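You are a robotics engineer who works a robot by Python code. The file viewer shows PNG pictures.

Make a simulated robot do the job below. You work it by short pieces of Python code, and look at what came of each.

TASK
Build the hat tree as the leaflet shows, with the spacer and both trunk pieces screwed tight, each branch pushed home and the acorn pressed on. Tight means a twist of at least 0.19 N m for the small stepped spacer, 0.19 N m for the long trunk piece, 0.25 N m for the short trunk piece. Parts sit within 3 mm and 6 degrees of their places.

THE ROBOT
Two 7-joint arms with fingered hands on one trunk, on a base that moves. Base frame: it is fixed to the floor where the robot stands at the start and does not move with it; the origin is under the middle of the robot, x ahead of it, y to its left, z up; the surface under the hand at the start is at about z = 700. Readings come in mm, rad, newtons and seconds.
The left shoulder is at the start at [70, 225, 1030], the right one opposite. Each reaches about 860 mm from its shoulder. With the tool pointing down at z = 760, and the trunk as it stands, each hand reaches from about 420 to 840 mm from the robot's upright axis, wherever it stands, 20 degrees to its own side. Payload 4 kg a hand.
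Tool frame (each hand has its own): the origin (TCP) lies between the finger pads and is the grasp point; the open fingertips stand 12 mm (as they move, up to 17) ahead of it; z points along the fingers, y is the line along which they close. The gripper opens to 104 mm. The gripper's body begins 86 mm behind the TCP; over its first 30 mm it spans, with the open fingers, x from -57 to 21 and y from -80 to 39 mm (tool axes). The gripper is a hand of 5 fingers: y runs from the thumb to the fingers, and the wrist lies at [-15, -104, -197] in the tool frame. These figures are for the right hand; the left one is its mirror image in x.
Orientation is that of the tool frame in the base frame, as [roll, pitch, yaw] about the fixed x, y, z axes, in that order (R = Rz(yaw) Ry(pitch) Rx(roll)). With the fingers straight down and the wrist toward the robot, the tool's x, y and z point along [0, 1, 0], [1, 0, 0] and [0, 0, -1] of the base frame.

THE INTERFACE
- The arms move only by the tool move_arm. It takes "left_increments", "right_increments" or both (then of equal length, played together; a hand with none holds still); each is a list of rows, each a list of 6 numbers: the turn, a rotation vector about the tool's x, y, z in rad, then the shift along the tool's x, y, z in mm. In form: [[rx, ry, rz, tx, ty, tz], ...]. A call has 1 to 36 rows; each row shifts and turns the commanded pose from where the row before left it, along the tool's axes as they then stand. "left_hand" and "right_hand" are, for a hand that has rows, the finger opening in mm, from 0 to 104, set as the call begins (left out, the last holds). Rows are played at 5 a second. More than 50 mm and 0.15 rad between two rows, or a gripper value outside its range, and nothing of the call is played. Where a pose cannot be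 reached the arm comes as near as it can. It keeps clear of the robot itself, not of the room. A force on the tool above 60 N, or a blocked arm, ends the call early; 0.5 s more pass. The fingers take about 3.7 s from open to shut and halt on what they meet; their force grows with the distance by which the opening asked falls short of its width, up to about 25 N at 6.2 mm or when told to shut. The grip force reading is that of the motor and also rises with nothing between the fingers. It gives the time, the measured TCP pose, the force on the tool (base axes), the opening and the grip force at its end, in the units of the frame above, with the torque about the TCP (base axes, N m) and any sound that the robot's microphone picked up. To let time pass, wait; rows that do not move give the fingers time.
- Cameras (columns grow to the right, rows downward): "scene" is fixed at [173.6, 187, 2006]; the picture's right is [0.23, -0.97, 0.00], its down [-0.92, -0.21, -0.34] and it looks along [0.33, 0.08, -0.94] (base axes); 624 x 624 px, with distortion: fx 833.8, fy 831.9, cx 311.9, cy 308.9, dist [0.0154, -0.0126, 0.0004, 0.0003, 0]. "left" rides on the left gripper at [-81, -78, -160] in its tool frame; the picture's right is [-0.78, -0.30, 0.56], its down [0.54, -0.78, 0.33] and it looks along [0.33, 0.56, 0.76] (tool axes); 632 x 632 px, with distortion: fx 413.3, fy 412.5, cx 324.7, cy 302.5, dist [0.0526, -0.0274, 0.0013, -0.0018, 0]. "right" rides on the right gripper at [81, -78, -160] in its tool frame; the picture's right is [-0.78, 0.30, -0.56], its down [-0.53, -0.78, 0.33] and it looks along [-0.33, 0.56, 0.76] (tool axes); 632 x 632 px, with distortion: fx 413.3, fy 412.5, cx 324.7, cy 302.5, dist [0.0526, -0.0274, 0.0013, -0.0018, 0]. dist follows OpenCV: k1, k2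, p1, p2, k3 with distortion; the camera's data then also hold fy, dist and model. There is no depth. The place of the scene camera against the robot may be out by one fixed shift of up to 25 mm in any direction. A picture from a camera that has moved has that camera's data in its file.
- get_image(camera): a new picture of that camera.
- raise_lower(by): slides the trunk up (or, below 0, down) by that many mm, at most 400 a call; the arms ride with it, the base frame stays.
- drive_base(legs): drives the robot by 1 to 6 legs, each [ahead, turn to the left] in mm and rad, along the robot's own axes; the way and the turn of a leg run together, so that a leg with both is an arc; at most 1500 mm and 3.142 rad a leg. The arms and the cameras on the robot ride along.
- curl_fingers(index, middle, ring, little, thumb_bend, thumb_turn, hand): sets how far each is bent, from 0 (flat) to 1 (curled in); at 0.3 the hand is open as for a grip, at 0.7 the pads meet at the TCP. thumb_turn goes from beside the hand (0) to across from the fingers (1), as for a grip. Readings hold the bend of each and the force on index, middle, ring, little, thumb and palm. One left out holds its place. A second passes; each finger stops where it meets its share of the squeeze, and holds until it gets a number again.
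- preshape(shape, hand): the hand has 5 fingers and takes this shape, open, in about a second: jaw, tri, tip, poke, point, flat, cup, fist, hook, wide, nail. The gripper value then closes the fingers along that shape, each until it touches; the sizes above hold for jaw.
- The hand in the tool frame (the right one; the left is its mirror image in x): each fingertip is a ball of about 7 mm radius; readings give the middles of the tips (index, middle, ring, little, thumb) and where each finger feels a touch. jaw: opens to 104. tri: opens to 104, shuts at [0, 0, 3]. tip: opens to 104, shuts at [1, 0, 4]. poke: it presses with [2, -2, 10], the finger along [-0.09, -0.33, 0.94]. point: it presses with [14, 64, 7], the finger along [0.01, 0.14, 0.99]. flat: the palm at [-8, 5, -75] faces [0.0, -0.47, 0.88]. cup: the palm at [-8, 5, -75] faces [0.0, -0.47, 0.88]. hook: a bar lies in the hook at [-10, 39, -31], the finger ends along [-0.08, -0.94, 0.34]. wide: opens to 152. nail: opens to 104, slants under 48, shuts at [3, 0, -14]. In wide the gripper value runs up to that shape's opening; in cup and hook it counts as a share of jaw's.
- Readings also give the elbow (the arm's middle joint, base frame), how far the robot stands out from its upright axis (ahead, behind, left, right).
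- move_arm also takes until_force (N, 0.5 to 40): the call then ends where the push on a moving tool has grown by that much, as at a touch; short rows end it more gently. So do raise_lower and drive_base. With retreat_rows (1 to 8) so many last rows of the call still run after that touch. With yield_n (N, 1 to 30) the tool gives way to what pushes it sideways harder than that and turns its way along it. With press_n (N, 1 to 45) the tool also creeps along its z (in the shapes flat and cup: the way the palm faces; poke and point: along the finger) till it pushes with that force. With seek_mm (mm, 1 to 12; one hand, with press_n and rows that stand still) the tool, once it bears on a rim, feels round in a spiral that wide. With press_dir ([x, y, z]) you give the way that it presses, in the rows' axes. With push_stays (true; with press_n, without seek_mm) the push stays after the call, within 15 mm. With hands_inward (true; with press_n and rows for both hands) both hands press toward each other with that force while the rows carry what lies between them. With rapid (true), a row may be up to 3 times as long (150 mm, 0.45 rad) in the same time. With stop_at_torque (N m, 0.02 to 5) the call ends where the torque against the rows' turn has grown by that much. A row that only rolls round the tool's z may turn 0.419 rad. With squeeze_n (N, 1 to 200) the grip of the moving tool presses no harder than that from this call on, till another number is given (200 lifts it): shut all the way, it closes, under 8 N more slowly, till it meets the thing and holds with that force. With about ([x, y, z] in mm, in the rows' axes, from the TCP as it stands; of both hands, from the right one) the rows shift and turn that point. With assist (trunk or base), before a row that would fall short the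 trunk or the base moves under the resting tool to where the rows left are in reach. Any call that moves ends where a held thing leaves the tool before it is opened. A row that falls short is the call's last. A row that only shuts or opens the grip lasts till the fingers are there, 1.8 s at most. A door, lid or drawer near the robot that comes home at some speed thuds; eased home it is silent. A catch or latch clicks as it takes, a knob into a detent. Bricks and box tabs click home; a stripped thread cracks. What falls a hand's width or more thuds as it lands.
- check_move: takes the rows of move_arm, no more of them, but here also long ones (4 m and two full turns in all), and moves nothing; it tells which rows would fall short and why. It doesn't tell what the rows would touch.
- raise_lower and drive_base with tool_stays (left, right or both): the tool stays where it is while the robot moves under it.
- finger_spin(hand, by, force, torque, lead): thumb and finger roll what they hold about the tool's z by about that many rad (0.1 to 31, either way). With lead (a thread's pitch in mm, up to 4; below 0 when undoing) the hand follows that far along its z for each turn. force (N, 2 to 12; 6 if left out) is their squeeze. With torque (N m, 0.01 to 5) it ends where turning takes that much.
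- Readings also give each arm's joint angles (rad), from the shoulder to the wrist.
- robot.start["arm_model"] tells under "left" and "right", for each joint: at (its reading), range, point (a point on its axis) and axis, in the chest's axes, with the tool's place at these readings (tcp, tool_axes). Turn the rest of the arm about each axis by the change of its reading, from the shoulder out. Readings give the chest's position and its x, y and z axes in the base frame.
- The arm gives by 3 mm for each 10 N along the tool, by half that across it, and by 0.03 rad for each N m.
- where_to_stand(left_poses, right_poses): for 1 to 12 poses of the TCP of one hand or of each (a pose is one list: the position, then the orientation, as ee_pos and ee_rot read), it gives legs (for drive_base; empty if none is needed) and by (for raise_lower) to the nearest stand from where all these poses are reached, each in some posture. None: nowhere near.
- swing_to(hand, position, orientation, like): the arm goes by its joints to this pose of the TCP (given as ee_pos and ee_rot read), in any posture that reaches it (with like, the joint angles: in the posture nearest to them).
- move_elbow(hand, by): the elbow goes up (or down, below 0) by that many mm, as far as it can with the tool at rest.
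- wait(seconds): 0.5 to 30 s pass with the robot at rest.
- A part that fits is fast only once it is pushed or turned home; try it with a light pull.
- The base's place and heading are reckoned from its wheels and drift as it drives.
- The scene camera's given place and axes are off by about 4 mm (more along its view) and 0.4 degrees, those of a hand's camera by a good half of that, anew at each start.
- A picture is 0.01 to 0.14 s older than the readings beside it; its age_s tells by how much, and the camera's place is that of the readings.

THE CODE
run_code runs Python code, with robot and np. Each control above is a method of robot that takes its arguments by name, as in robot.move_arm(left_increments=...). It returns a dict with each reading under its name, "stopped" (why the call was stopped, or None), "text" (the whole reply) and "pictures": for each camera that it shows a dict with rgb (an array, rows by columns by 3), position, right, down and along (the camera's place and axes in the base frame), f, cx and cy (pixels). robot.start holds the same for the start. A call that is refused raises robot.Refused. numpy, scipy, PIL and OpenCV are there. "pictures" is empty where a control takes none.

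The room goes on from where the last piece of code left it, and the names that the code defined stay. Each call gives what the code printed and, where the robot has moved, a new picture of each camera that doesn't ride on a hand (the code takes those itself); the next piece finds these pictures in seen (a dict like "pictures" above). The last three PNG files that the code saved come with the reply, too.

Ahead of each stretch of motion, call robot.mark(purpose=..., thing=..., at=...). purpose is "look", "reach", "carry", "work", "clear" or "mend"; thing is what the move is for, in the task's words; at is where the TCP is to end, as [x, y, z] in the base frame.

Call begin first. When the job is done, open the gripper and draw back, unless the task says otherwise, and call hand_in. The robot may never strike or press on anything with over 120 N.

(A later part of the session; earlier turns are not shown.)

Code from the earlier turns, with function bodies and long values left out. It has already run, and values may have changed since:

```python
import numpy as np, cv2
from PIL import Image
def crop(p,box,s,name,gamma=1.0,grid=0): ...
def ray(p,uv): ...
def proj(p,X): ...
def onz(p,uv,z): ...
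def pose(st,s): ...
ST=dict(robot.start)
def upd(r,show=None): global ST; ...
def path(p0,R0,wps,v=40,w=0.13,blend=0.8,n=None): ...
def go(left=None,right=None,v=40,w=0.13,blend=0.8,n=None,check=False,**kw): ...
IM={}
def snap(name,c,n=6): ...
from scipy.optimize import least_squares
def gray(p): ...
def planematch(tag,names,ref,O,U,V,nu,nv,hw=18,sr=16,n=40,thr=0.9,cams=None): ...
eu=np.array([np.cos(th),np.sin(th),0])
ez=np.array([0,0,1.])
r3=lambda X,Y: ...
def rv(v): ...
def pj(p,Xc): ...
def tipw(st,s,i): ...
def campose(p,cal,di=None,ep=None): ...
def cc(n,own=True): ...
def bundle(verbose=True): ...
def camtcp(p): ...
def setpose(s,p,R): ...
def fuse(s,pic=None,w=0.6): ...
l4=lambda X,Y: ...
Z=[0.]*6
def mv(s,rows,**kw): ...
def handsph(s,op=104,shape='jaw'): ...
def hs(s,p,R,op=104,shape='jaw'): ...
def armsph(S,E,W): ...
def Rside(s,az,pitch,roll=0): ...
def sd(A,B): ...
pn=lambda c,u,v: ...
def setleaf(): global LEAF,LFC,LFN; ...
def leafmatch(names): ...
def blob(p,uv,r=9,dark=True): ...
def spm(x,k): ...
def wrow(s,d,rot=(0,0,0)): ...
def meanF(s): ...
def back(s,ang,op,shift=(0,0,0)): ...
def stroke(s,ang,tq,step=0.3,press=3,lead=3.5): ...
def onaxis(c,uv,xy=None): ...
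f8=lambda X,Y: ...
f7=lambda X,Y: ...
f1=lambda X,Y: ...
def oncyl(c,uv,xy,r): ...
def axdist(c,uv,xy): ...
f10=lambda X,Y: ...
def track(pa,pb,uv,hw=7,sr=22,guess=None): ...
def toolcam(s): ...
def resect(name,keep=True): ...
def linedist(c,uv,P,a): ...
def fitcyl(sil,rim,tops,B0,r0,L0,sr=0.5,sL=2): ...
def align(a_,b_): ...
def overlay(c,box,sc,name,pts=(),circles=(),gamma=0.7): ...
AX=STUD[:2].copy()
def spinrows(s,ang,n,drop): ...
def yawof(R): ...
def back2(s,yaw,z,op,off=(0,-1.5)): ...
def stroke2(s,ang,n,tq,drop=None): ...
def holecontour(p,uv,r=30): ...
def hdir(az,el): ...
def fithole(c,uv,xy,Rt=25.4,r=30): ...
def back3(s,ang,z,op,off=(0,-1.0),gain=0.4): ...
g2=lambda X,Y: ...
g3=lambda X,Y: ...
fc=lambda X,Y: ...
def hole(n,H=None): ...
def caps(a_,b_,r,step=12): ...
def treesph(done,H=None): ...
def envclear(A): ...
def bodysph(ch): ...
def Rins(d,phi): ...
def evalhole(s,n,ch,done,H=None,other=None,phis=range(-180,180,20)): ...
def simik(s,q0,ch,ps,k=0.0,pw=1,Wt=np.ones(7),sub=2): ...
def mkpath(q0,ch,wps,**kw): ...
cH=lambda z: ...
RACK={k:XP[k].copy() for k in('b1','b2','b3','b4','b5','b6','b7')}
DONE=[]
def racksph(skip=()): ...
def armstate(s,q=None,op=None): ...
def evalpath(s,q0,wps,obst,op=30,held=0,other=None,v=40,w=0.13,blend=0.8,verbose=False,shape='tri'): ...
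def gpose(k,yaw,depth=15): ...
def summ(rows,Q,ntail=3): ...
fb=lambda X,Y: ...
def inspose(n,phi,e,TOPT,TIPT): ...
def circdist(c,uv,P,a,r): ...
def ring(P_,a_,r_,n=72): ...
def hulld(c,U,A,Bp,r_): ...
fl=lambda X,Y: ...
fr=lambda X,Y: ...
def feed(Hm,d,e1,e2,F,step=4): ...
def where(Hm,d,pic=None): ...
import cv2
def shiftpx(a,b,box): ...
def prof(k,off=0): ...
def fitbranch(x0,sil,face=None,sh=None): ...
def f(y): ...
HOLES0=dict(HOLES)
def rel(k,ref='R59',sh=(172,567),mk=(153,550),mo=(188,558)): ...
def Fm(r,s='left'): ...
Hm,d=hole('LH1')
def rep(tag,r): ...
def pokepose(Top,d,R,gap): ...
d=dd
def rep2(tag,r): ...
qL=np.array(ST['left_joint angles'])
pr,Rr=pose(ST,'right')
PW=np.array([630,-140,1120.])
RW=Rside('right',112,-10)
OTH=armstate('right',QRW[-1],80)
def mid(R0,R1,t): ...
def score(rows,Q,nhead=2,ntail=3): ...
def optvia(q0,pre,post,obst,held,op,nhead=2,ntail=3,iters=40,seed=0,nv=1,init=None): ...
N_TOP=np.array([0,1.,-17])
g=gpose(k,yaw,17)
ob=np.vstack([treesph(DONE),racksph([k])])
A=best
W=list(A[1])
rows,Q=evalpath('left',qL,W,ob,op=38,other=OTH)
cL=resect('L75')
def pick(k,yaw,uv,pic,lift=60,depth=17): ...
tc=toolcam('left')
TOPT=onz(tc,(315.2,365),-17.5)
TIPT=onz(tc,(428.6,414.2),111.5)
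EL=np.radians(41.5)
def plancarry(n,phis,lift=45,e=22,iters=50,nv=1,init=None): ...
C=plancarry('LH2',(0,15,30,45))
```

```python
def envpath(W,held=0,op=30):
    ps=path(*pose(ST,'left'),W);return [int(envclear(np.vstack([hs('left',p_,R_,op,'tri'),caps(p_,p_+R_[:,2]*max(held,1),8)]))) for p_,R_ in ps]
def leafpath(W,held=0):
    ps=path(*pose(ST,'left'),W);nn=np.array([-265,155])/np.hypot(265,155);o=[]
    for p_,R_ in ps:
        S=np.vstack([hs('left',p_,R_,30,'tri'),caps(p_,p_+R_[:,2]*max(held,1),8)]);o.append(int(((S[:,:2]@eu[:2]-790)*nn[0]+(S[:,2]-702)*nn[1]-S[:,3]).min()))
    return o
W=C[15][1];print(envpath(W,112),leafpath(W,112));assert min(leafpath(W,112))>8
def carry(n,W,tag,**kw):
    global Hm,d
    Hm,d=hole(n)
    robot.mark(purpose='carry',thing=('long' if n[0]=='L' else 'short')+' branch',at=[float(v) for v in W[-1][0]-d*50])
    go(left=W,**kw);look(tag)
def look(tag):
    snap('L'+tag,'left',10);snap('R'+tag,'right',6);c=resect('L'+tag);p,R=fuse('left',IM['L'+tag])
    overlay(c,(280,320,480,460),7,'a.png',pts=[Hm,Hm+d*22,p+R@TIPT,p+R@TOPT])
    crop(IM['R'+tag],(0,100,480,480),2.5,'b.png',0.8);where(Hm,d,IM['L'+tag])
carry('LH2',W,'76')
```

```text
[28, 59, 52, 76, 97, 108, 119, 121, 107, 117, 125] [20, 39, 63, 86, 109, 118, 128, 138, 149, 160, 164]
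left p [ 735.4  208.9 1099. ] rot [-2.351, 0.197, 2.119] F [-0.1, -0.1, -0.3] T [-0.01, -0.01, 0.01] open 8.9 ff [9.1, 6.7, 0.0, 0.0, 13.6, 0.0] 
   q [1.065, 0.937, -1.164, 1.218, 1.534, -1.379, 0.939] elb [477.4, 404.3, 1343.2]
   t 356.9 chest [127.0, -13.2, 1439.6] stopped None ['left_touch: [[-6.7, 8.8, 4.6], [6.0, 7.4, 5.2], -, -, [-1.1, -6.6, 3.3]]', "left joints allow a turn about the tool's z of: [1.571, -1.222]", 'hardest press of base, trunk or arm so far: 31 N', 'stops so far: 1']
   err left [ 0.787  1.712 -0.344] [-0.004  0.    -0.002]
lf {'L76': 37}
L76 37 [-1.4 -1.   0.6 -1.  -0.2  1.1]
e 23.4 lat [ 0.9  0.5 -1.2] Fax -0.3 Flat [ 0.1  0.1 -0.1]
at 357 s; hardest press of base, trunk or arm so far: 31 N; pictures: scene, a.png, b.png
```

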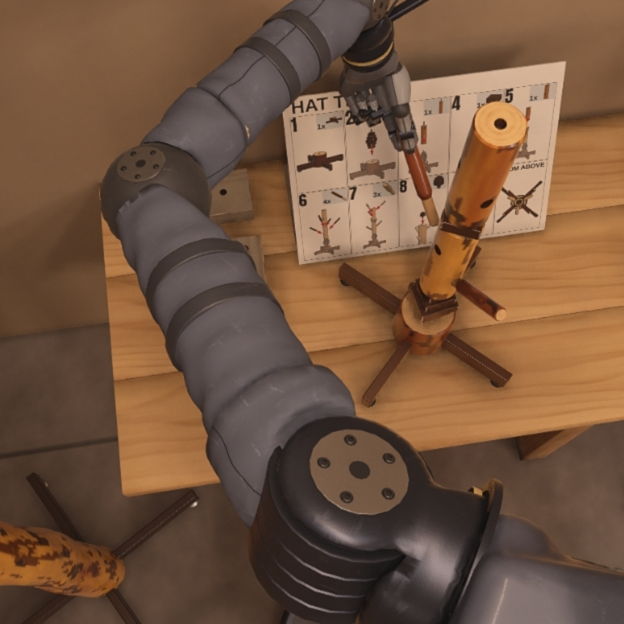

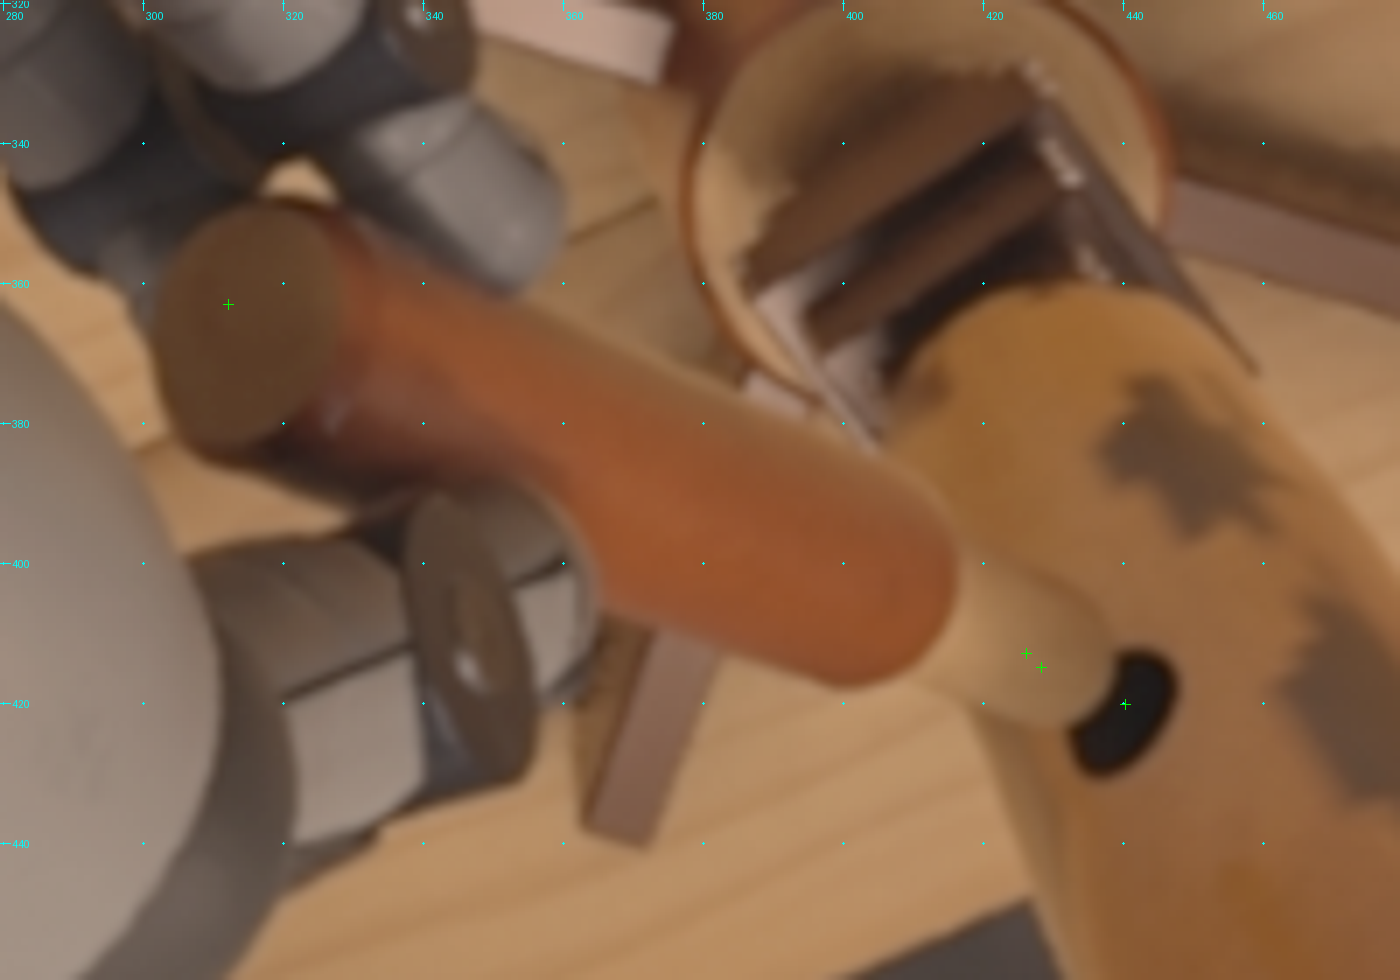

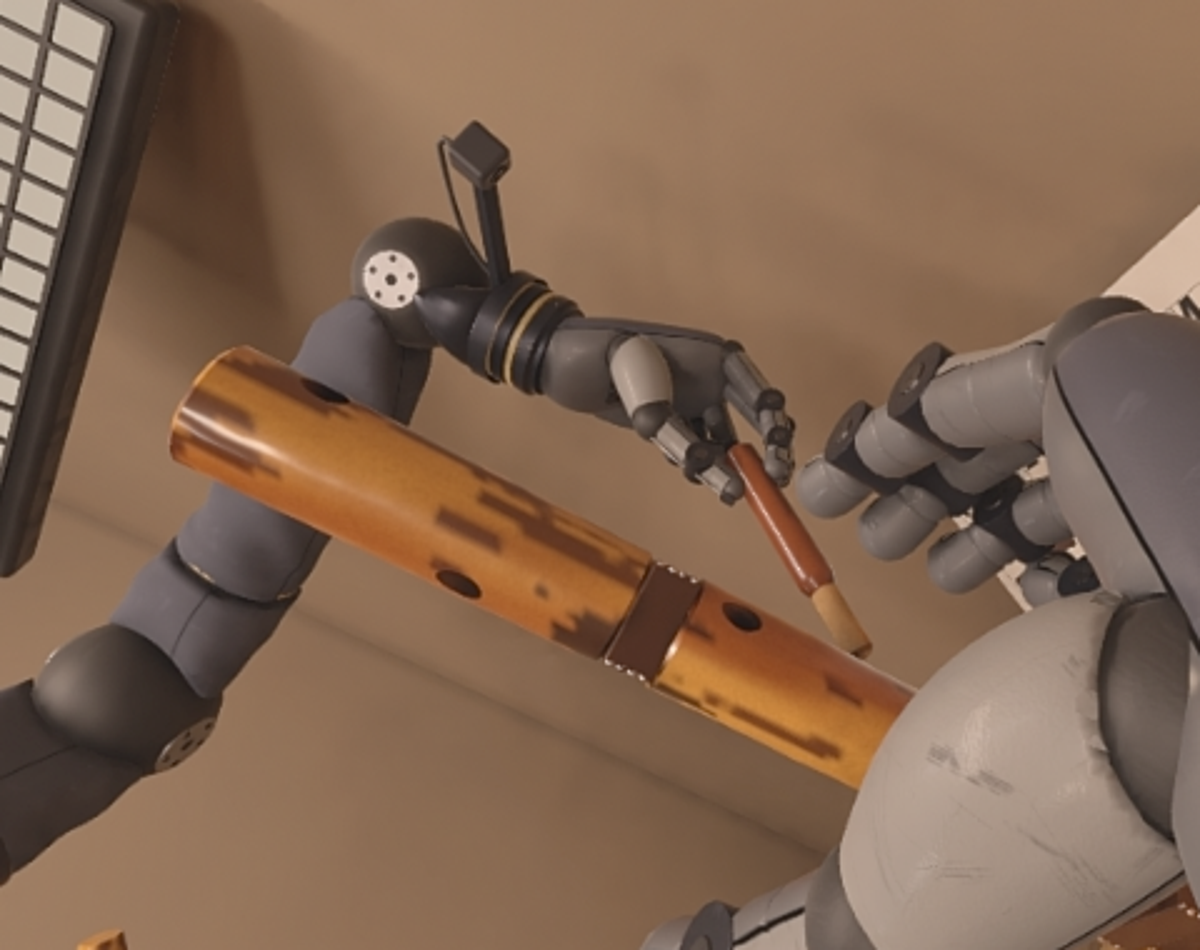

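```python
def mouthline(Hm,d,r=7.15):
    t=np.linspace(0,2*np.pi,181);e1=np.cross(ez,d);e1/=np.linalg.norm(e1);e2=np.cross(d,e1)
    P=Hm+r*(np.cos(t)[:,None]*e1+np.sin(t)[:,None]*e2);oo=P[:,:2]-AX;A_=d[:2]@d[:2];B=oo@d[:2];s=(-B+np.sqrt(B*B-A_*((oo**2).sum(1)-25.4**2)))/A_
    return P+s[:,None]*d
def mouthfit(pic,tipuv,tipr=10.5):
    p,R=fuse('left',IM[pic]);c=cc(pic);tc=toolcam('left');U=proj(c,mouthline(Hm,d));u0=proj(c,Hm)
    g=IM[pic]['rgb'][...,0].astype(np.float32);x0,y0=(u0-24).astype(int);S=cv2.resize(g[y0:y0+48,x0:x0+48],None,fx=6,fy=6,interpolation=cv2.INTER_CUBIC)
    lo=S[84:204,84:204].min();hi=np.median(S);cs=cv2.findContours((S<(lo+hi)/2).astype(np.uint8),cv2.RETR_EXTERNAL,cv2.CHAIN_APPROX_NONE)[0]
    cs=[(c_[:,0]+.5)/6-.5+[x0,y0] for c_ in cs if len(c_)>40];C=min(cs,key=lambda c_:np.linalg.norm(c_.mean(0)-u0))
    hull=cv2.convexHull(C.astype(np.float32));on=np.array([cv2.pointPolygonTest(hull,(float(a),float(b)),True)<0.2 for a,b in C])
    K=C[on&(np.linalg.norm(C-tipuv,axis=1)>tipr+1.5)];I=C[~on&(np.linalg.norm(C-tipuv,axis=1)<tipr+2)]
    sol=least_squares(lambda s:[cv2.pointPolygonTest((U-u0).astype(np.float32),(float(a),float(b)),True) for a,b in K-s-u0],K.mean(0)*0,diff_step=None,jac='3-point',x_scale=1,loss='soft_l1',f_scale=.3) if False else None
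    from scipy.spatial import cKDTree
    Ud=np.stack([np.interp(np.linspace(0,180,1500),np.arange(181),U[:,k]) for k in (0,1)],1);tr=cKDTree(Ud)
    G=np.mgrid[-7:7.01:.2,-7:7.01:.2].reshape(2,-1).T;E=[np.minimum(tr.query(K[::3]-s)[0],1.5).mean() for s in G];s=G[np.argmin(E)]
    X,az=oncyl(c,u0+s,AX,25.4);print('shift px',s,'res %.2f'%min(E),'n',len(K),'=> az %.1f z %.1f'%(az,X[2]),'tip edge r',np.round(np.median(np.linalg.norm(I-tipuv,axis=1)),1) if len(I) else None)
    o,v=ray(tc,u0+s);Mt=o+v*np.linalg.norm(Hm-c['position'])
    a_=(TOPT-TIPT)/np.linalg.norm(TOPT-TIPT);e_=(TIPT-Mt)@a_;print('mouth in tool',Mt.round(1),'e %.1f'%e_,'lat(tool)',(TIPT-Mt-a_*e_).round(1),'angle %.1f'%np.degrees(np.arccos(a_@(R.T@d))))
    pm,Rm=pose(ST,'left');return pm+Rm@Mt
TOPT=onz(tc,(315.2,365.5),-17.5);TIPT=onz(tc,(429.2,414.2),111.5)
Hx=mouthfit('L76',np.array([429.2,414.2]));print(Hx-Hm)
cR=cc('R76');p,R=fuse('left',IM['L76'])
overlay(cR,(270,260,390,400),8,'b.png',pts=[Hm,p+R@TIPT,p+R@TOPT,hole('LH4')[0]])
```

```text
shift px [-1.2  1. ] res 0.18 n 191 => az 44.2 z 1009.4 tip edge r 9.3
mouth in tool [  0.3  -3.6 133.8] e 22.3 lat(tool) [-2.1  0.2 -0. ] angle 0.3
[ 0.541  2.306 -0.483]
at 357 s; hardest press of base, trunk or arm so far: 31 N; pictures: b.png
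```

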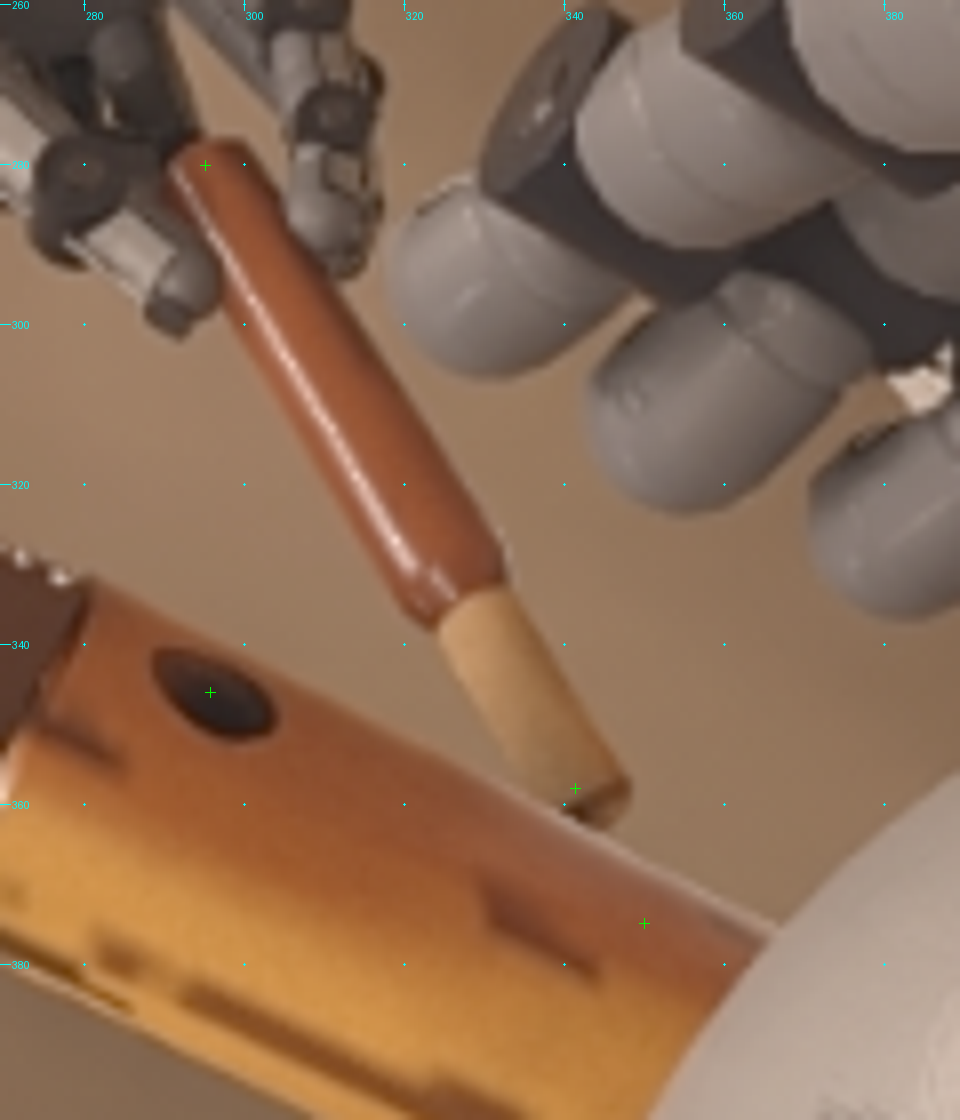

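```python
d=hdir(np.radians(42.8),EL)
def insert(Hx,tag,thing):
    p,R=pose(ST,'left')
    robot.mark(purpose='work',thing=thing,at=[float(v) for v in Hx-d*26-R@TIPT])
    r=feed(Hx,d,10,-30,3.5);look(tag);return r
r=insert(Hx,'77','long branch')
```

```text
left p [ 707.1  188.7 1068.9] rot [-2.356, 0.206, 2.125] F [0.3, -0.2, 0.0] T [0.02, -0.01, -0.01] open 8.4 ff [9.4, 7.2, 0.0, 0.0, 13.6, 0.0] 
   q [0.995, 0.977, -1.206, 1.363, 1.515, -1.272, 1.042] elb [461.6, 415.1, 1334.4]
   t 360.3 chest [126.9, -13.5, 1439.3] stopped stopped in row 14 (left hand): the force on the tool changed by as much as was asked; the commanded pose now lies on the row's line, as far along as the tool got ['left_touch: [[-6.8, 9.0, 4.3], [6.2, 8.4, 5.1], -, -, [-1.1, -7.3, 2.5]]', "left joints allow a turn about the tool's z of: [1.745, -1.396]", 'hardest press of base, trunk or arm so far: 31 N', 'stops so far: 1', "stopped in row 14 (left hand): the force on the tool changed by as much as was asked; the commanded pose now lies on the row's line, as far along as the tool got"]
lf {'L77': 38}
L77 38 [-0.5 -0.3  0.1 -1.5 -0.5 -0.1]
e -23.6 lat [-2.   1.3  0.6] Fax 0.1 Flat [ 0.3 -0.2 -0. ]
at 360 s; hardest press of base, trunk or arm so far: 31 N; pictures: scene, a.png, b.png
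```

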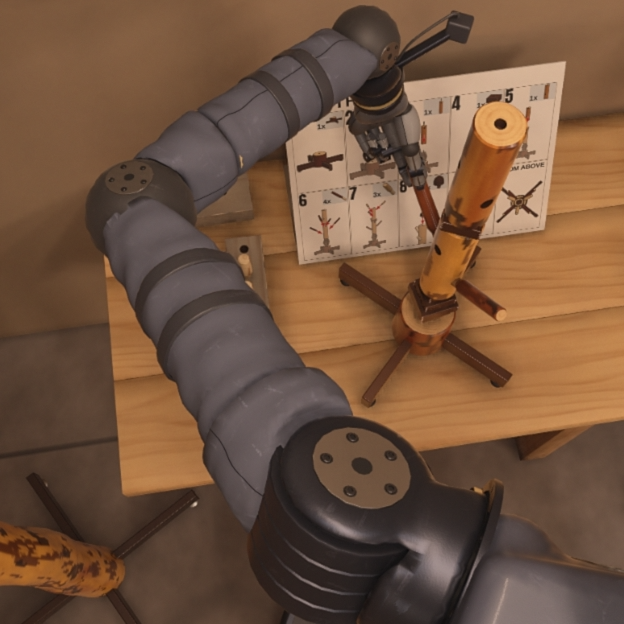

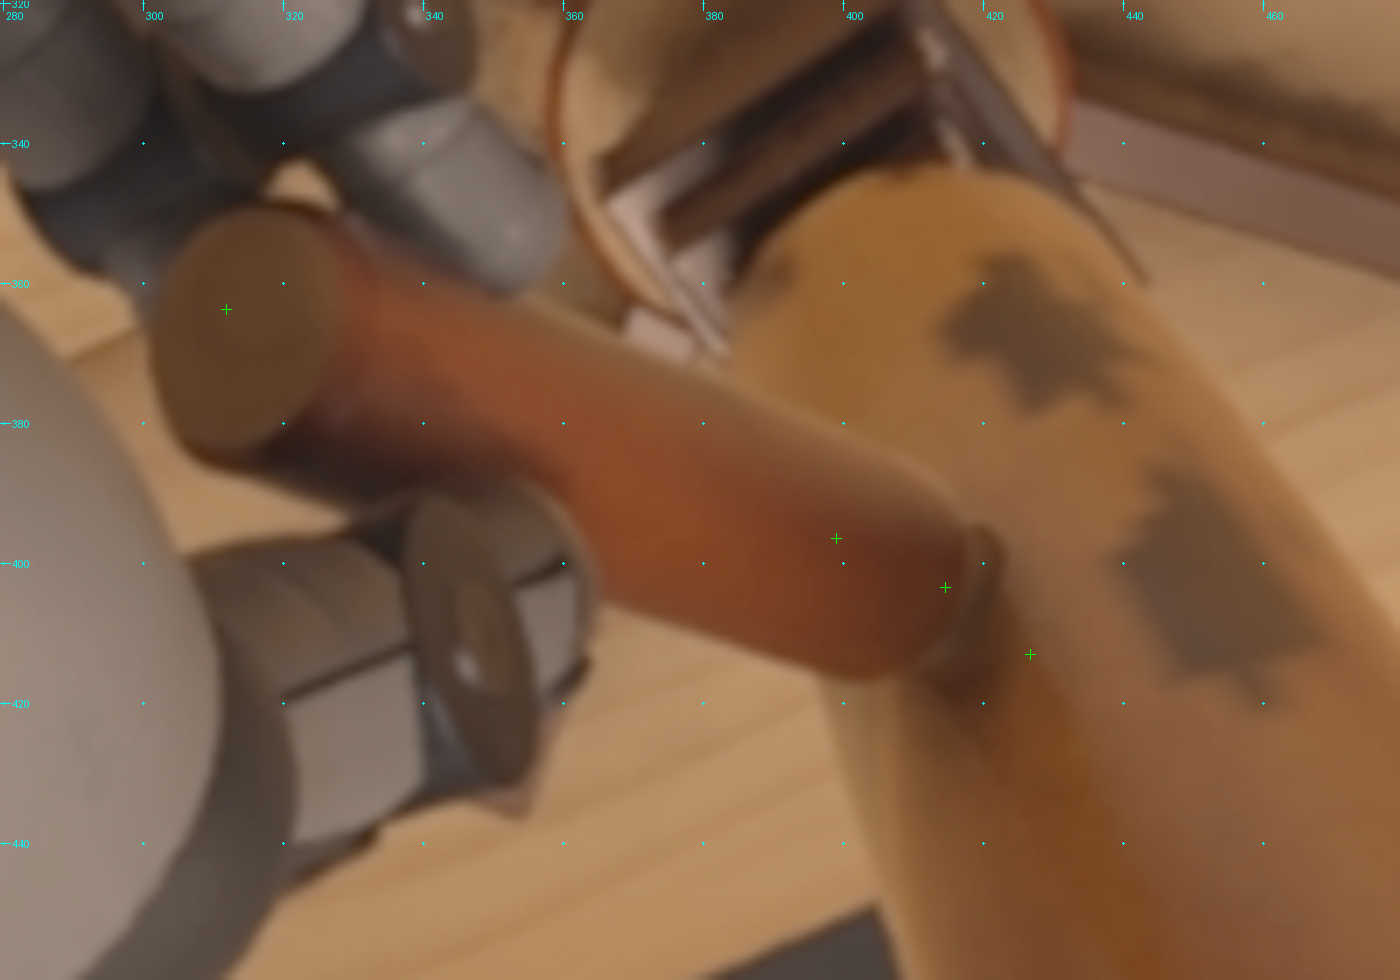

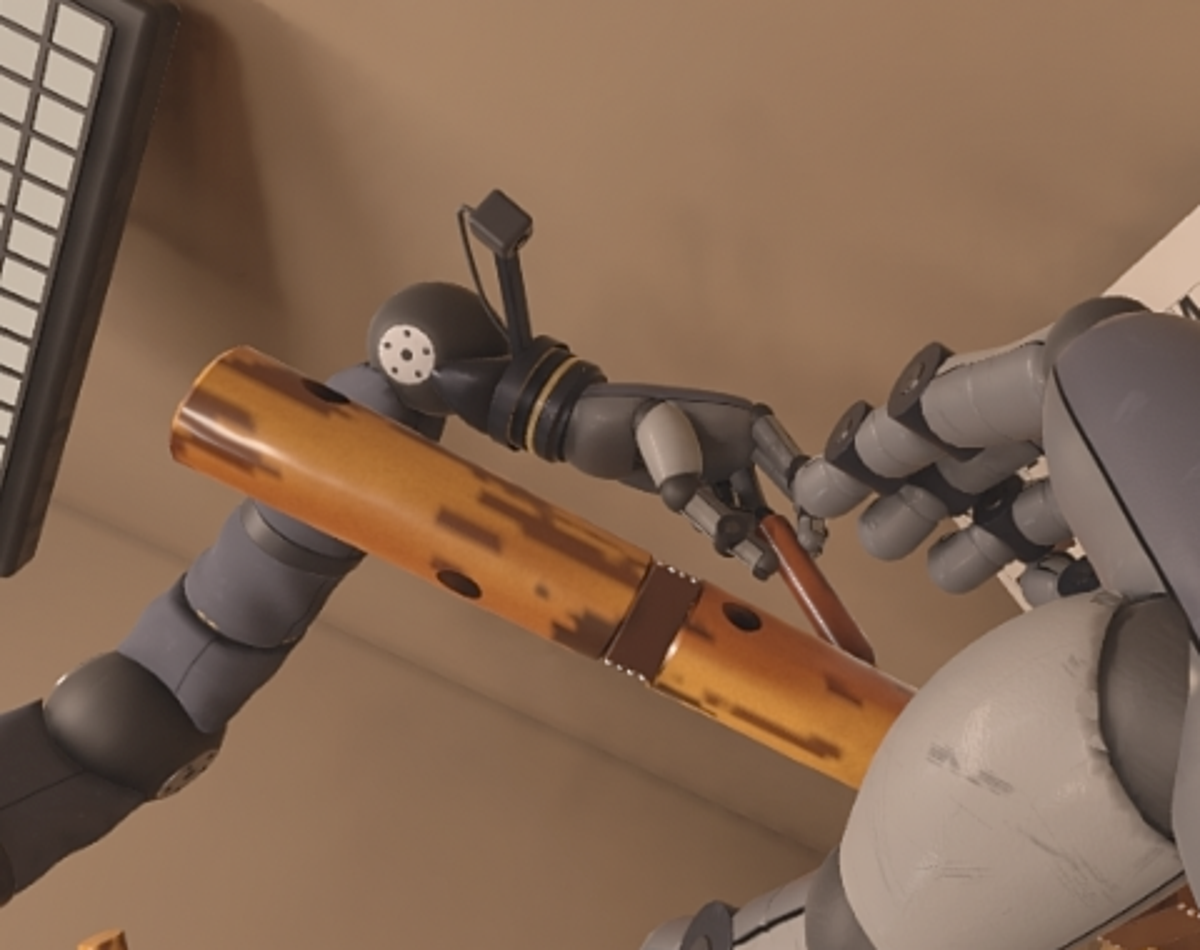

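```python
def home(mm=3.5):
    p0=pose(ST,'left')[0]
    r=upd(robot.move_arm(left_increments=[wrow('left',-d*mm/2)]*2+[Z,Z]));print('F',Fm(r),'moved',((pose(ST,'left')[0]-p0)@d).round(1),ST['left_finger forces'],[l for l in r['text'].split('\n') if 'sound' in l or 'heard' in l or 'click' in l])
home();snap('L78','left',4);where(Hm,d,IM['L78']);DONE.append('LH2')
def planpick(k,yaws,nxt,phis,nv=1,init=None,iters=70,L=129,back=60):
    q=np.array(ST['left_joint angles']);p,R=pose(ST,'left');out={};ob=np.vstack([treesph(DONE),racksph([k])]);tip=N_TOP+[0,0,L]
    for yaw in yaws:
        g=gpose(k,yaw,17);post=[(g[0]+[0,0,75],g[1]),(g[0]+[0,0,38],g[1])]
        A=optvia(q,[(p+d*back,R)],post,ob,0,38,iters=iters,nv=nv,init=init,nhead=3);out[yaw]=A
        print(k,yaw,round(A[0],1),summ(A[2],A[3]),A[2][:,2].round().astype(int).tolist())
        r2,Q2=evalpath('left',A[3][-1],[g],ob,op=32);print('   down',r2[-1].round(),Q2[-1].round(2))
        for ph in phis:
            rows,Q=evalpath('left',Q2[-1],[(g[0]+[0,0,110],g[1]),inspose(nxt,ph,70,N_TOP,tip),inspose(nxt,ph,22,N_TOP,tip),inspose(nxt,ph,-28,N_TOP,tip)],ob,op=14,held=0,other=OTH)
            print('      ',ph,round(score(rows,Q),1),summ(rows,Q),Q[-1].round(2))
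    return out
C=planpick('b5',(-125,-100,-60,-25,60),'LH3',(-110,-80,100,140,180))
```

```text
F (5.3, array([-0.1,  0.3, -0.1])) moved 0.5 [10.5, 9.3, 0.0, 0.1, 13.8, 0.0] []
e -23.7 lat [-0.9  1.5 -0.5] Fax 5.6 Flat [ 0.4 -0.1 -0.3]
b5 -125 28.5 n25 arm111 body226 hand7 held7 oth283 marg60 err0 j6[-1.36 -1.20] dq0.16 [7, 22, 34, 39, 46, 53, 63, 72, 82, 90, 97, 97, 93, 96, 104, 114, 126, 135, 117, 99, 83, 67, 53, 29, 20]
   down [ 146.  213.   10.   10.  999.   51.    1. 1242.] [ 0.38  0.91 -1.01  0.81  1.92 -1.27 -2.5 ]
       -110 110.0 n14 arm96 body217 hand17 held17 oth285 marg0 err36 j6[-1.27 -0.74] dq0.60 [ 2.02  1.68 -2.57  2.01  2.62 -0.74 -2.63]
       -80 26.3 n14 arm107 body217 hand17 held17 oth286 marg0 err0 j6[-1.27 -0.88] dq0.30 [ 0.66  1.46 -1.17  1.88  2.39 -0.88 -2.84]
       100 66.9 n29 arm78 body14 hand17 held17 oth291 marg0 err5 j6[-1.28 -0.18] dq0.48 [-0.53 -0.02  0.36  2.36  0.41 -0.77  0.71]
       140 46.7 n24 arm70 body146 hand17 held17 oth290 marg2 err0 j6[-1.27 0.10] dq0.57 [-0.76  0.75  0.12  2.17  1.78  0.1  -0.62]
       180 38.8 n19 arm69 body121 hand17 held17 oth286 marg5 err0 j6[-1.27 -0.77] dq0.54 [-0.54  0.47  0.38  1.96  2.06 -0.77 -1.52]
b5 -100 25.6 n22 arm111 body225 hand7 held7 oth283 marg72 err0 j6[-1.35 -1.01] dq0.18 [7, 22, 30, 35, 40, 47, 56, 65, 72, 79, 80, 82, 91, 104, 120, 110, 93, 78, 66, 56, 36, 29]
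   down [ 153.  211.   22.   22.  999.   77.    0. 1242.] [ 0.18  0.95 -0.78  0.91  2.04 -1.09 -2.23]
       -110 106.4 n14 arm95 body215 hand23 held23 oth285 marg0 err33 j6[-1.09 -0.74] dq0.69 [ 1.99  1.65 -2.57  1.99  2.68 -0.74 -2.68]
       -80 27.3 n16 arm96 body215 hand23 held23 oth286 marg0 err0 j6[-1.09 -0.81] dq0.24 [ 0.63  1.46 -1.14  1.88  2.38 -0.88 -2.84]
       100 65.4 n25 arm79 body15 hand23 held23 oth291 marg0 err6 j6[-1.09 -0.18] dq0.54 [-0.54 -0.02  0.35  2.36  0.41 -0.76  0.71]
       140 33.0 n21 arm70 body149 hand23 held23 oth290 marg10 err0 j6[-1.09 0.09] dq0.33 [-0.76  0.75  0.12  2.17  1.78  0.09 -0.63]
       180 37.3 n17 arm70 body121 hand23 held23 oth286 marg0 err0 j6[-1.09 -0.77] dq0.51 [-0.54  0.47  0.38  1.96  2.06 -0.77 -1.52]
b5 -60 22.0 n17 arm94 body227 hand7 held7 oth283 marg46 err0 j6[-1.34 -0.45] dq0.26 [7, 21, 24, 45, 69, 81, 99, 113, 86, 76, 68, 64, 61, 58, 55, 38, 30]
   down [ 144.  210.   15.   15.  999.   65.    0. 1254.] [-0.18  1.01 -0.53  1.17  2.22 -0.61 -1.8 ]
       -110 21.3 n17 arm79 body184 hand19 held19 oth285 marg22 err0 j6[-1.39 -0.49] dq0.23 [-0.27  0.8   0.22  1.82  1.98 -1.31 -2.26]
       -80 24.5 n20 arm79 body209 hand19 held19 oth286 marg23 err0 j6[-1.49 -0.50] dq0.20 [-0.16  0.97  0.06  1.88  1.85 -1.37 -2.52]
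       100 55.2 n21 arm79 body9 hand19 held19 oth291 marg0 err4 j6[-0.84 -0.23] dq0.38 [-0.53 -0.05  0.37  2.36  0.42 -0.78  0.67]
       140 25.0 n17 arm70 body150 hand19 held19 oth290 marg12 err0 j6[-0.60 0.09] dq0.26 [-0.76  0.75  0.13  2.17  1.79  0.09 -0.63]
       180 21.4 n14 arm72 body118 hand19 held19 oth286 marg15 err0 j6[-0.83 -0.48] dq0.33 [-0.54  0.45  0.39  1.96  2.04 -0.79 -1.51]
b5 -25 20.7 n16 arm84 body228 hand7 held7 oth283 marg69 err0 j6[-1.34 -0.04] dq0.23 [7, 20, 22, 40, 62, 66, 76, 97, 87, 74, 66, 58, 52, 48, 27, 18]
   down [ 120.  218.    4.    4.  999.   88.    0. 1278.] [-0.27  1.09 -0.66  1.39  0.03  0.02  0.98]
       -110 41.5 n21 arm77 body194 hand10 held10 oth285 marg0 err0 j6[-0.09 1.34] dq0.52 [-0.31  0.91  0.15  1.82 -1.06  1.2   0.82]
       -80 48.6 n24 arm78 body200 hand10 held10 oth286 marg0 err0 j6[-0.09 1.44] dq0.64 [-0.17  1.07 -0.02  1.88 -1.21  1.26  0.59]
       100 40.1 n17 arm77 body38 hand10 held10 oth291 marg0 err4 j6[-0.76 -0.00] dq0.33 [-0.57  0.08  0.3   2.36  0.33 -0.72  0.87]
       140 58.9 n14 arm79 body102 hand10 held10 oth290 marg0 err1 j6[-0.40 -0.00] dq1.25 [-0.66  0.36  0.31  2.17  1.44 -0.33 -0.48]
       180 44.9 n14 arm78 body143 hand10 held10 oth286 marg0 err6 j6[-0.09 0.77] dq0.51 [-0.59  0.58  0.31  1.96 -0.93  0.67  1.52]
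b5 60 16.6 n13 arm74 body236 hand7 held7 oth283 marg49 err0 j6[-1.34 -1.21] dq0.21 [7, 20, 22, 35, 52, 59, 49, 43, 49, 66, 51, 27, 17]
   down [ 172.  225.    3.    3.  999.   50.    0. 1268.] [ 0.37  1.04 -1.46  1.57  0.17 -1.16  2.51]
       -110 40.3 n31 arm100 body164 hand10 held10 oth285 marg9 err0 j6[-1.34 -0.84] dq0.24 [-1.05  2.17 -0.11  1.82 -2.37 -0.98  2.56]
       -80 322.2 n28 arm95 body227 hand10 held10 oth286 marg0 err105 j6[-1.54 -0.73] dq2.50 [-1.01  1.83  0.26  1.88  2.86 -0.73  3.  ]
       100 47.0 n15 arm94 body178 hand9 held9 oth291 marg0 err5 j6[-1.32 -0.94] dq0.60 [ 0.94  1.41 -1.98  2.36 -0.62 -1.16  2.99]
       140 84.4 n18 arm71 body174 hand10 held10 oth290 marg0 err16 j6[-1.32 -0.51] dq0.92 [ 1.16  1.44 -2.31  2.17 -1.29 -1.01  2.93]
       180 195.6 n23 arm81 body171 hand10 held10 oth286 marg0 err74 j6[-1.33 -0.50] dq0.65 [-1.11  1.31  0.28  1.98 -2.17 -0.5   3.  ]
at 361 s; hardest press of base, trunk or arm so far: 31 N; pictures: scene
```

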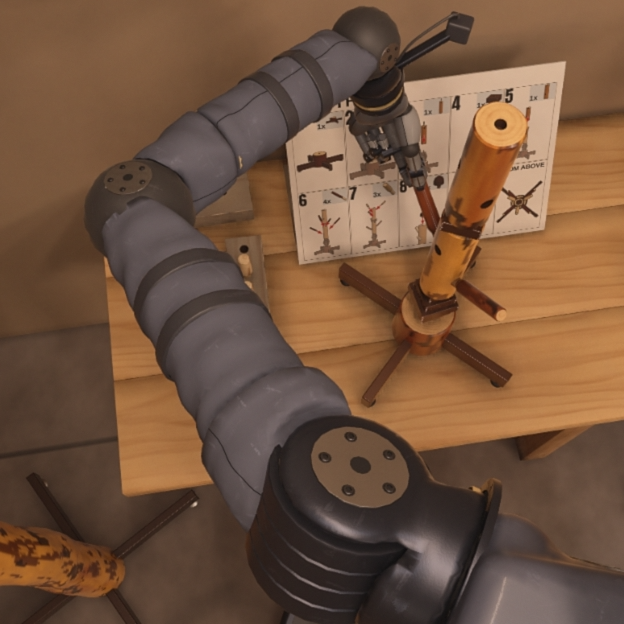

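```python
C=planpick('b5',(-72,),'LH3',(-100,-120,-140),iters=100)
def topick(k,yaw,W,tag):
    print(envpath(W));assert min(envpath(W))>25
    robot.mark(purpose='clear',thing=('long' if DONE[-1][0]=='L' else 'short')+' branch',at=[float(v) for v in W[0][0]])
    upd(robot.move_arm(left_increments=[Z],left_hand=38));snap('L'+tag+'o','left',6);snap('R'+tag+'o','right',6)
    robot.mark(purpose='reach',thing=('long' if RACK[k][2]>820 else 'short')+' branch',at=[float(v) for v in gpose(k,yaw,17)[0]])
    go(left=W);snap('L'+tag,'left');snap('R'+tag,'right');c=resect('L'+tag)
    overlay(c,(280,320,460,460),6,'a.png',pts=list(RACK.values()),circles=[(RACK[k],ez,8)])
    a=crop(IM[[k_ for k_ in IM if k_[0]=='L'][-3]],(280,330,450,440),4,'b.png',0.7,grid=20);b=crop(IM['L'+tag+'o'],(280,330,450,440),4,'b.png',0.7,grid=20)
    im=Image.new('RGB',(2*a.width,a.height));im.paste(a,(0,0));im.paste(b,(a.width,0));im.save('b.png')
topick('b5',-72,C[-72][1],'79')
```

```text
b5 -72 23.1 n19 arm100 body227 hand7 held7 oth283 marg52 err0 j6[-1.35 -0.64] dq0.23 [7, 21, 31, 44, 62, 83, 102, 112, 115, 120, 129, 117, 102, 88, 77, 68, 61, 42, 35]
   down [ 153.  211.   19.   19.  999.   68.    0. 1251.] [-0.07  1.   -0.6   1.09  2.19 -0.77 -1.94]
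       -100 22.0 n17 arm79 body196 hand22 held22 oth285 marg19 err0 j6[-1.40 -0.64] dq0.27 [-0.25  0.89  0.15  1.83  1.97 -1.31 -2.36]
       -120 21.4 n15 arm80 body180 hand22 held22 oth286 marg18 err0 j6[-1.30 -0.63] dq0.31 [-0.32  0.79  0.24  1.82  2.05 -1.23 -2.19]
       -140 21.3 n14 arm72 body161 hand22 held22 oth288 marg16 err0 j6[-1.16 -0.63] dq0.33 [-0.4   0.68  0.31  1.84  2.1  -1.12 -1.99]
[152, 128, 127, 135, 140, 137, 135, 137, 141, 147, 153, 160, 167, 175, 165, 154, 140, 113, 101]
left p [527.  367.2 861. ] rot [3.138, 0.0, 0.316] F [-0.5, -0.2, -0.9] T [-0.01, 0.0, 0.01] open 36.6 ff [0.0, 0.1, 0.0, 0.0, 0.0, 0.0] 
   q [-0.028, 1.178, -0.801, 1.255, 2.4, -0.658, -1.957] elb [312.5, 484.3, 1299.1]
   t 367.8 chest [126.7, -13.9, 1440.2] stopped None ["left joints allow a turn about the tool's z of: [2.269, -1.396]", 'hardest press of base, trunk or arm so far: 31 N', 'stops so far: 1']
   err left [-1.388 -2.118 -2.   ] [-0.003 -0.001  0.002]
lf {'L79': 17}
L79 17 [-0.2 -0.2  0.4 -0.5 -1.  -1.4]
at 368 s; hardest press of base, trunk or arm so far: 31 N; pictures: scene, a.png, b.png
```

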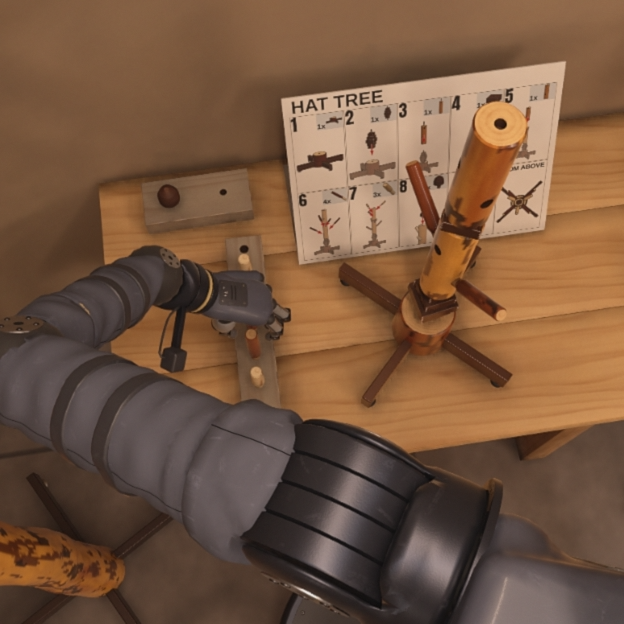

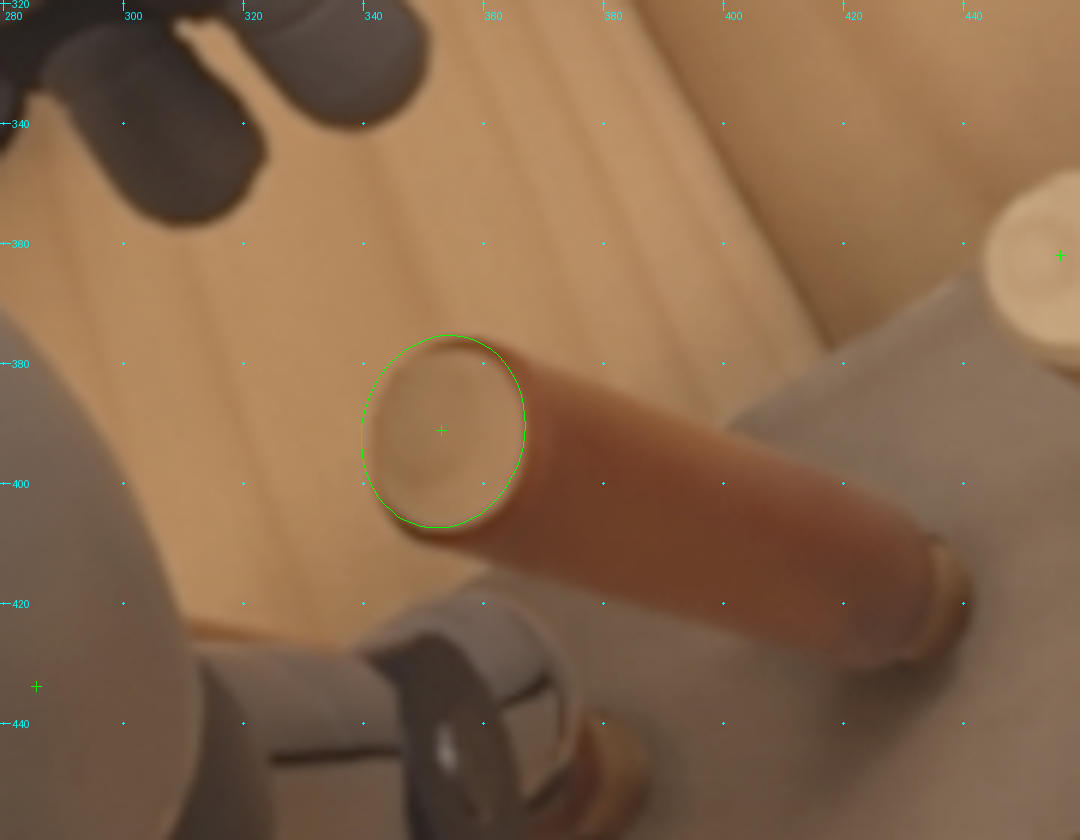

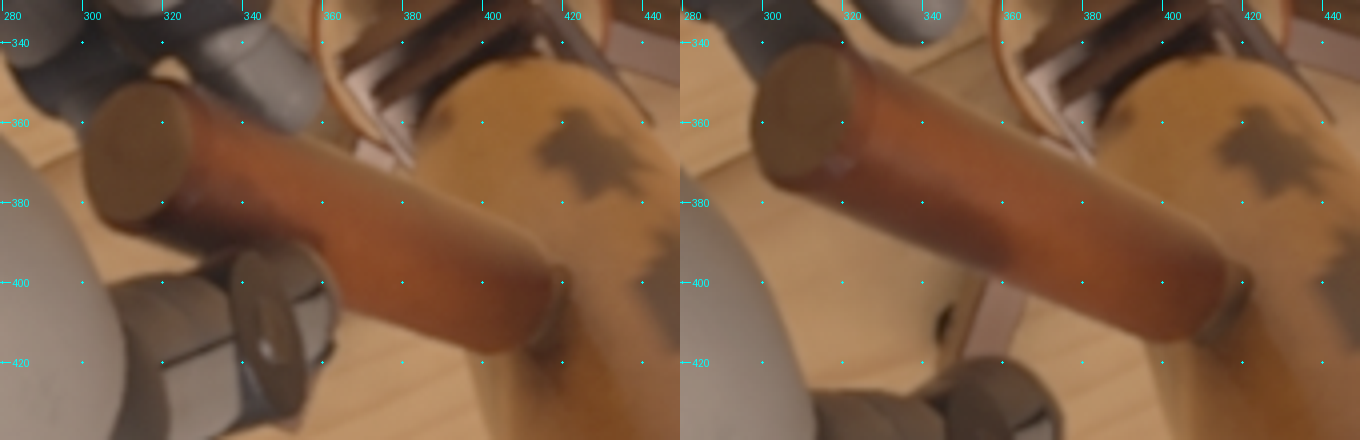

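```python
pick('b5',-72,(354,392),'L79',lift=70)
```

```text
top [527.9 369.8 842. ] [-0.5  0.5  0. ]
in tool [ 2.  -1.9 18.4]
left p [526.5 369.8 826.5] rot [3.14, -0.004, 0.318] F [-0.1, -0.2, -0.6] T [0.01, -0.02, 0.02] open 10.5 ff [7.1, 8.7, 0.0, 0.1, 12.4, 0.0] 
   q [0.009, 1.059, -0.792, 1.091, 2.365, -0.714, -2.018] elb [314.8, 464.9, 1265.3]
   t 370.3 chest [126.6, -13.8, 1440.2] stopped None ['left_mean force: [0.02, -0.09, 0.07]', 'left_touch: [[-5.3, 6.3, 4.8], [6.8, 10.2, 4.0], -, -, [0.4, -7.9, 3.2]]', 'right_mean force: [-0.19, -0.08, 0.13]', "left joints allow a turn about the tool's z of: [2.094, -1.571]", 'hardest press of base, trunk or arm so far: 31 N', 'stops so far: 1']
[[-8.6, 8.7, 3.9], [9.4, 13.5, 3.7], [25.1, -7.0, -60.3], [36.1, -7.2, -66.1], [0.4, -13.0, 3.1]]
left p [527.5 369.9 896.5] rot [3.14, -0.004, 0.318] F [-0.2, 1.0, -0.2] T [0.0, -0.02, 0.02] open 9.9 ff [6.5, 8.4, 0.0, 0.1, 12.2, 0.0] 
   q [-0.054, 1.283, -0.792, 1.372, 2.431, -0.632, -1.911] elb [311.5, 497.3, 1331.6]
   t 371.9 chest [127.3, -13.7, 1442.6] stopped None ['left_touch: [[-5.8, 6.3, 3.5], [6.5, 9.9, 4.4], -, -, [-0.3, -6.8, 3.6]]', "left joints allow a turn about the tool's z of: [2.269, -1.396]", 'hardest press of base, trunk or arm so far: 31 N', 'stops so far: 1']
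[[-8.6, 8.7, 3.9], [9.4, 13.5, 3.7], [24.7, -5.1, -64.3], [36.8, -5.9, -70.8], [0.4, -13.0, 3.1]]
at 372 s; hardest press of base, trunk or arm so far: 31 N; pictures: scene, a.png
```

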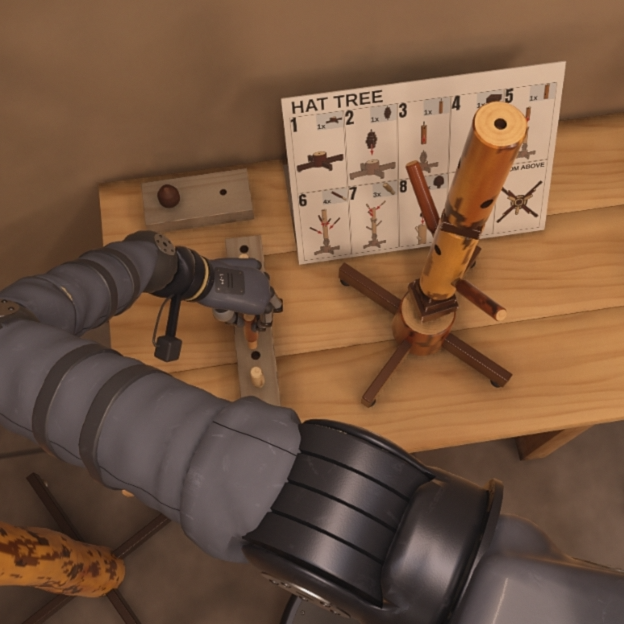

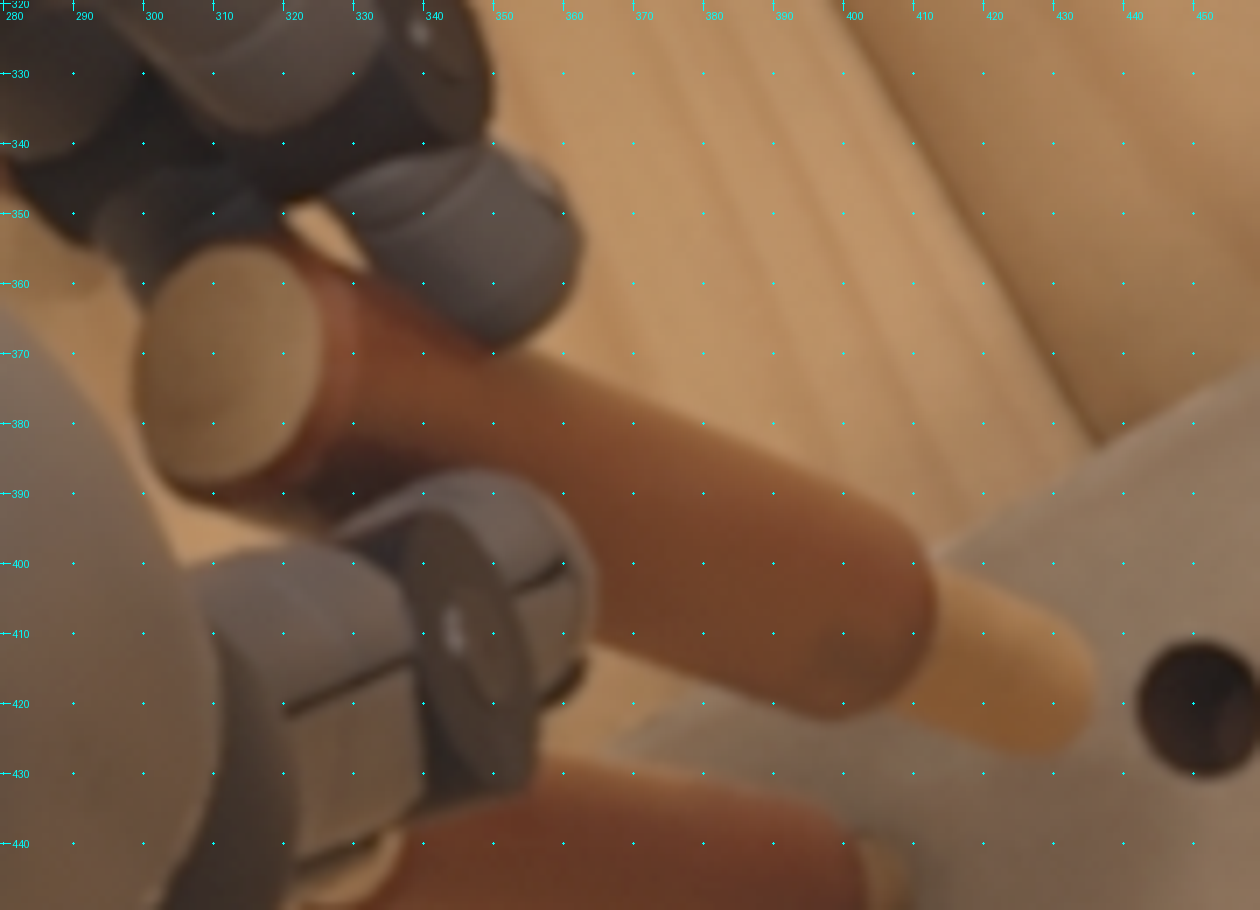

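```python
del RACK['b5']
HOLES={k:(v[0]-7.2,v[1]) for k,v in HOLES0.items()}
TOPT=onz(tc,(312.1,371.2),-16.5);TIPT=onz(tc,(426.5,417.8),112.5);print(TOPT,TIPT)
C=plancarry('LH3',(-90,-110,-130,-150,-175),iters=60)
```

```text
[  1.819   1.683 -16.5  ] [  1.281  -3.516 112.5  ]
-90 18.3 n15 arm91 body214 hand66 held29 oth260 marg30 err0 j6[-1.38 -0.61] dq0.20 | in: [125. 199.  47.  47. 280.  52.] 0.0 [-0.17  0.89  0.1   1.81  1.91 -1.39 -2.47]
-110 16.2 n13 arm89 body203 hand66 held29 oth259 marg38 err0 j6[-1.27 -0.59] dq0.19 | in: [112. 183.  41.  41. 278.  65.] 0.0 [-0.26  0.8   0.19  1.78  2.01 -1.33 -2.31]
-130 24.0 n13 arm72 body171 hand66 held29 oth258 marg17 err0 j6[-1.27 -0.56] dq0.47 | in: [102. 150.  36.  36. 278.  64.] 0.0 [-0.31  0.61  0.33  1.78  2.01 -1.3  -2.09]
-150 15.3 n12 arm73 body165 hand66 held29 oth258 marg28 err0 j6[-1.05 -0.61] dq0.24 | in: [ 90. 135.  33.  33. 277.  57.] 0.0 [-0.4   0.54  0.36  1.82  2.08 -1.12 -1.91]
-175 16.8 n13 arm72 body136 hand66 held28 oth258 marg21 err0 j6[-1.18 -0.63] dq0.26 | in: [110. 104.  33.  33. 278.  51.] 0.0 [-0.49  0.38  0.41  1.91  2.04 -0.91 -1.61]
at 372 s; hardest press of base, trunk or arm so far: 31 N; pictures: none, as the robot has not moved
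```

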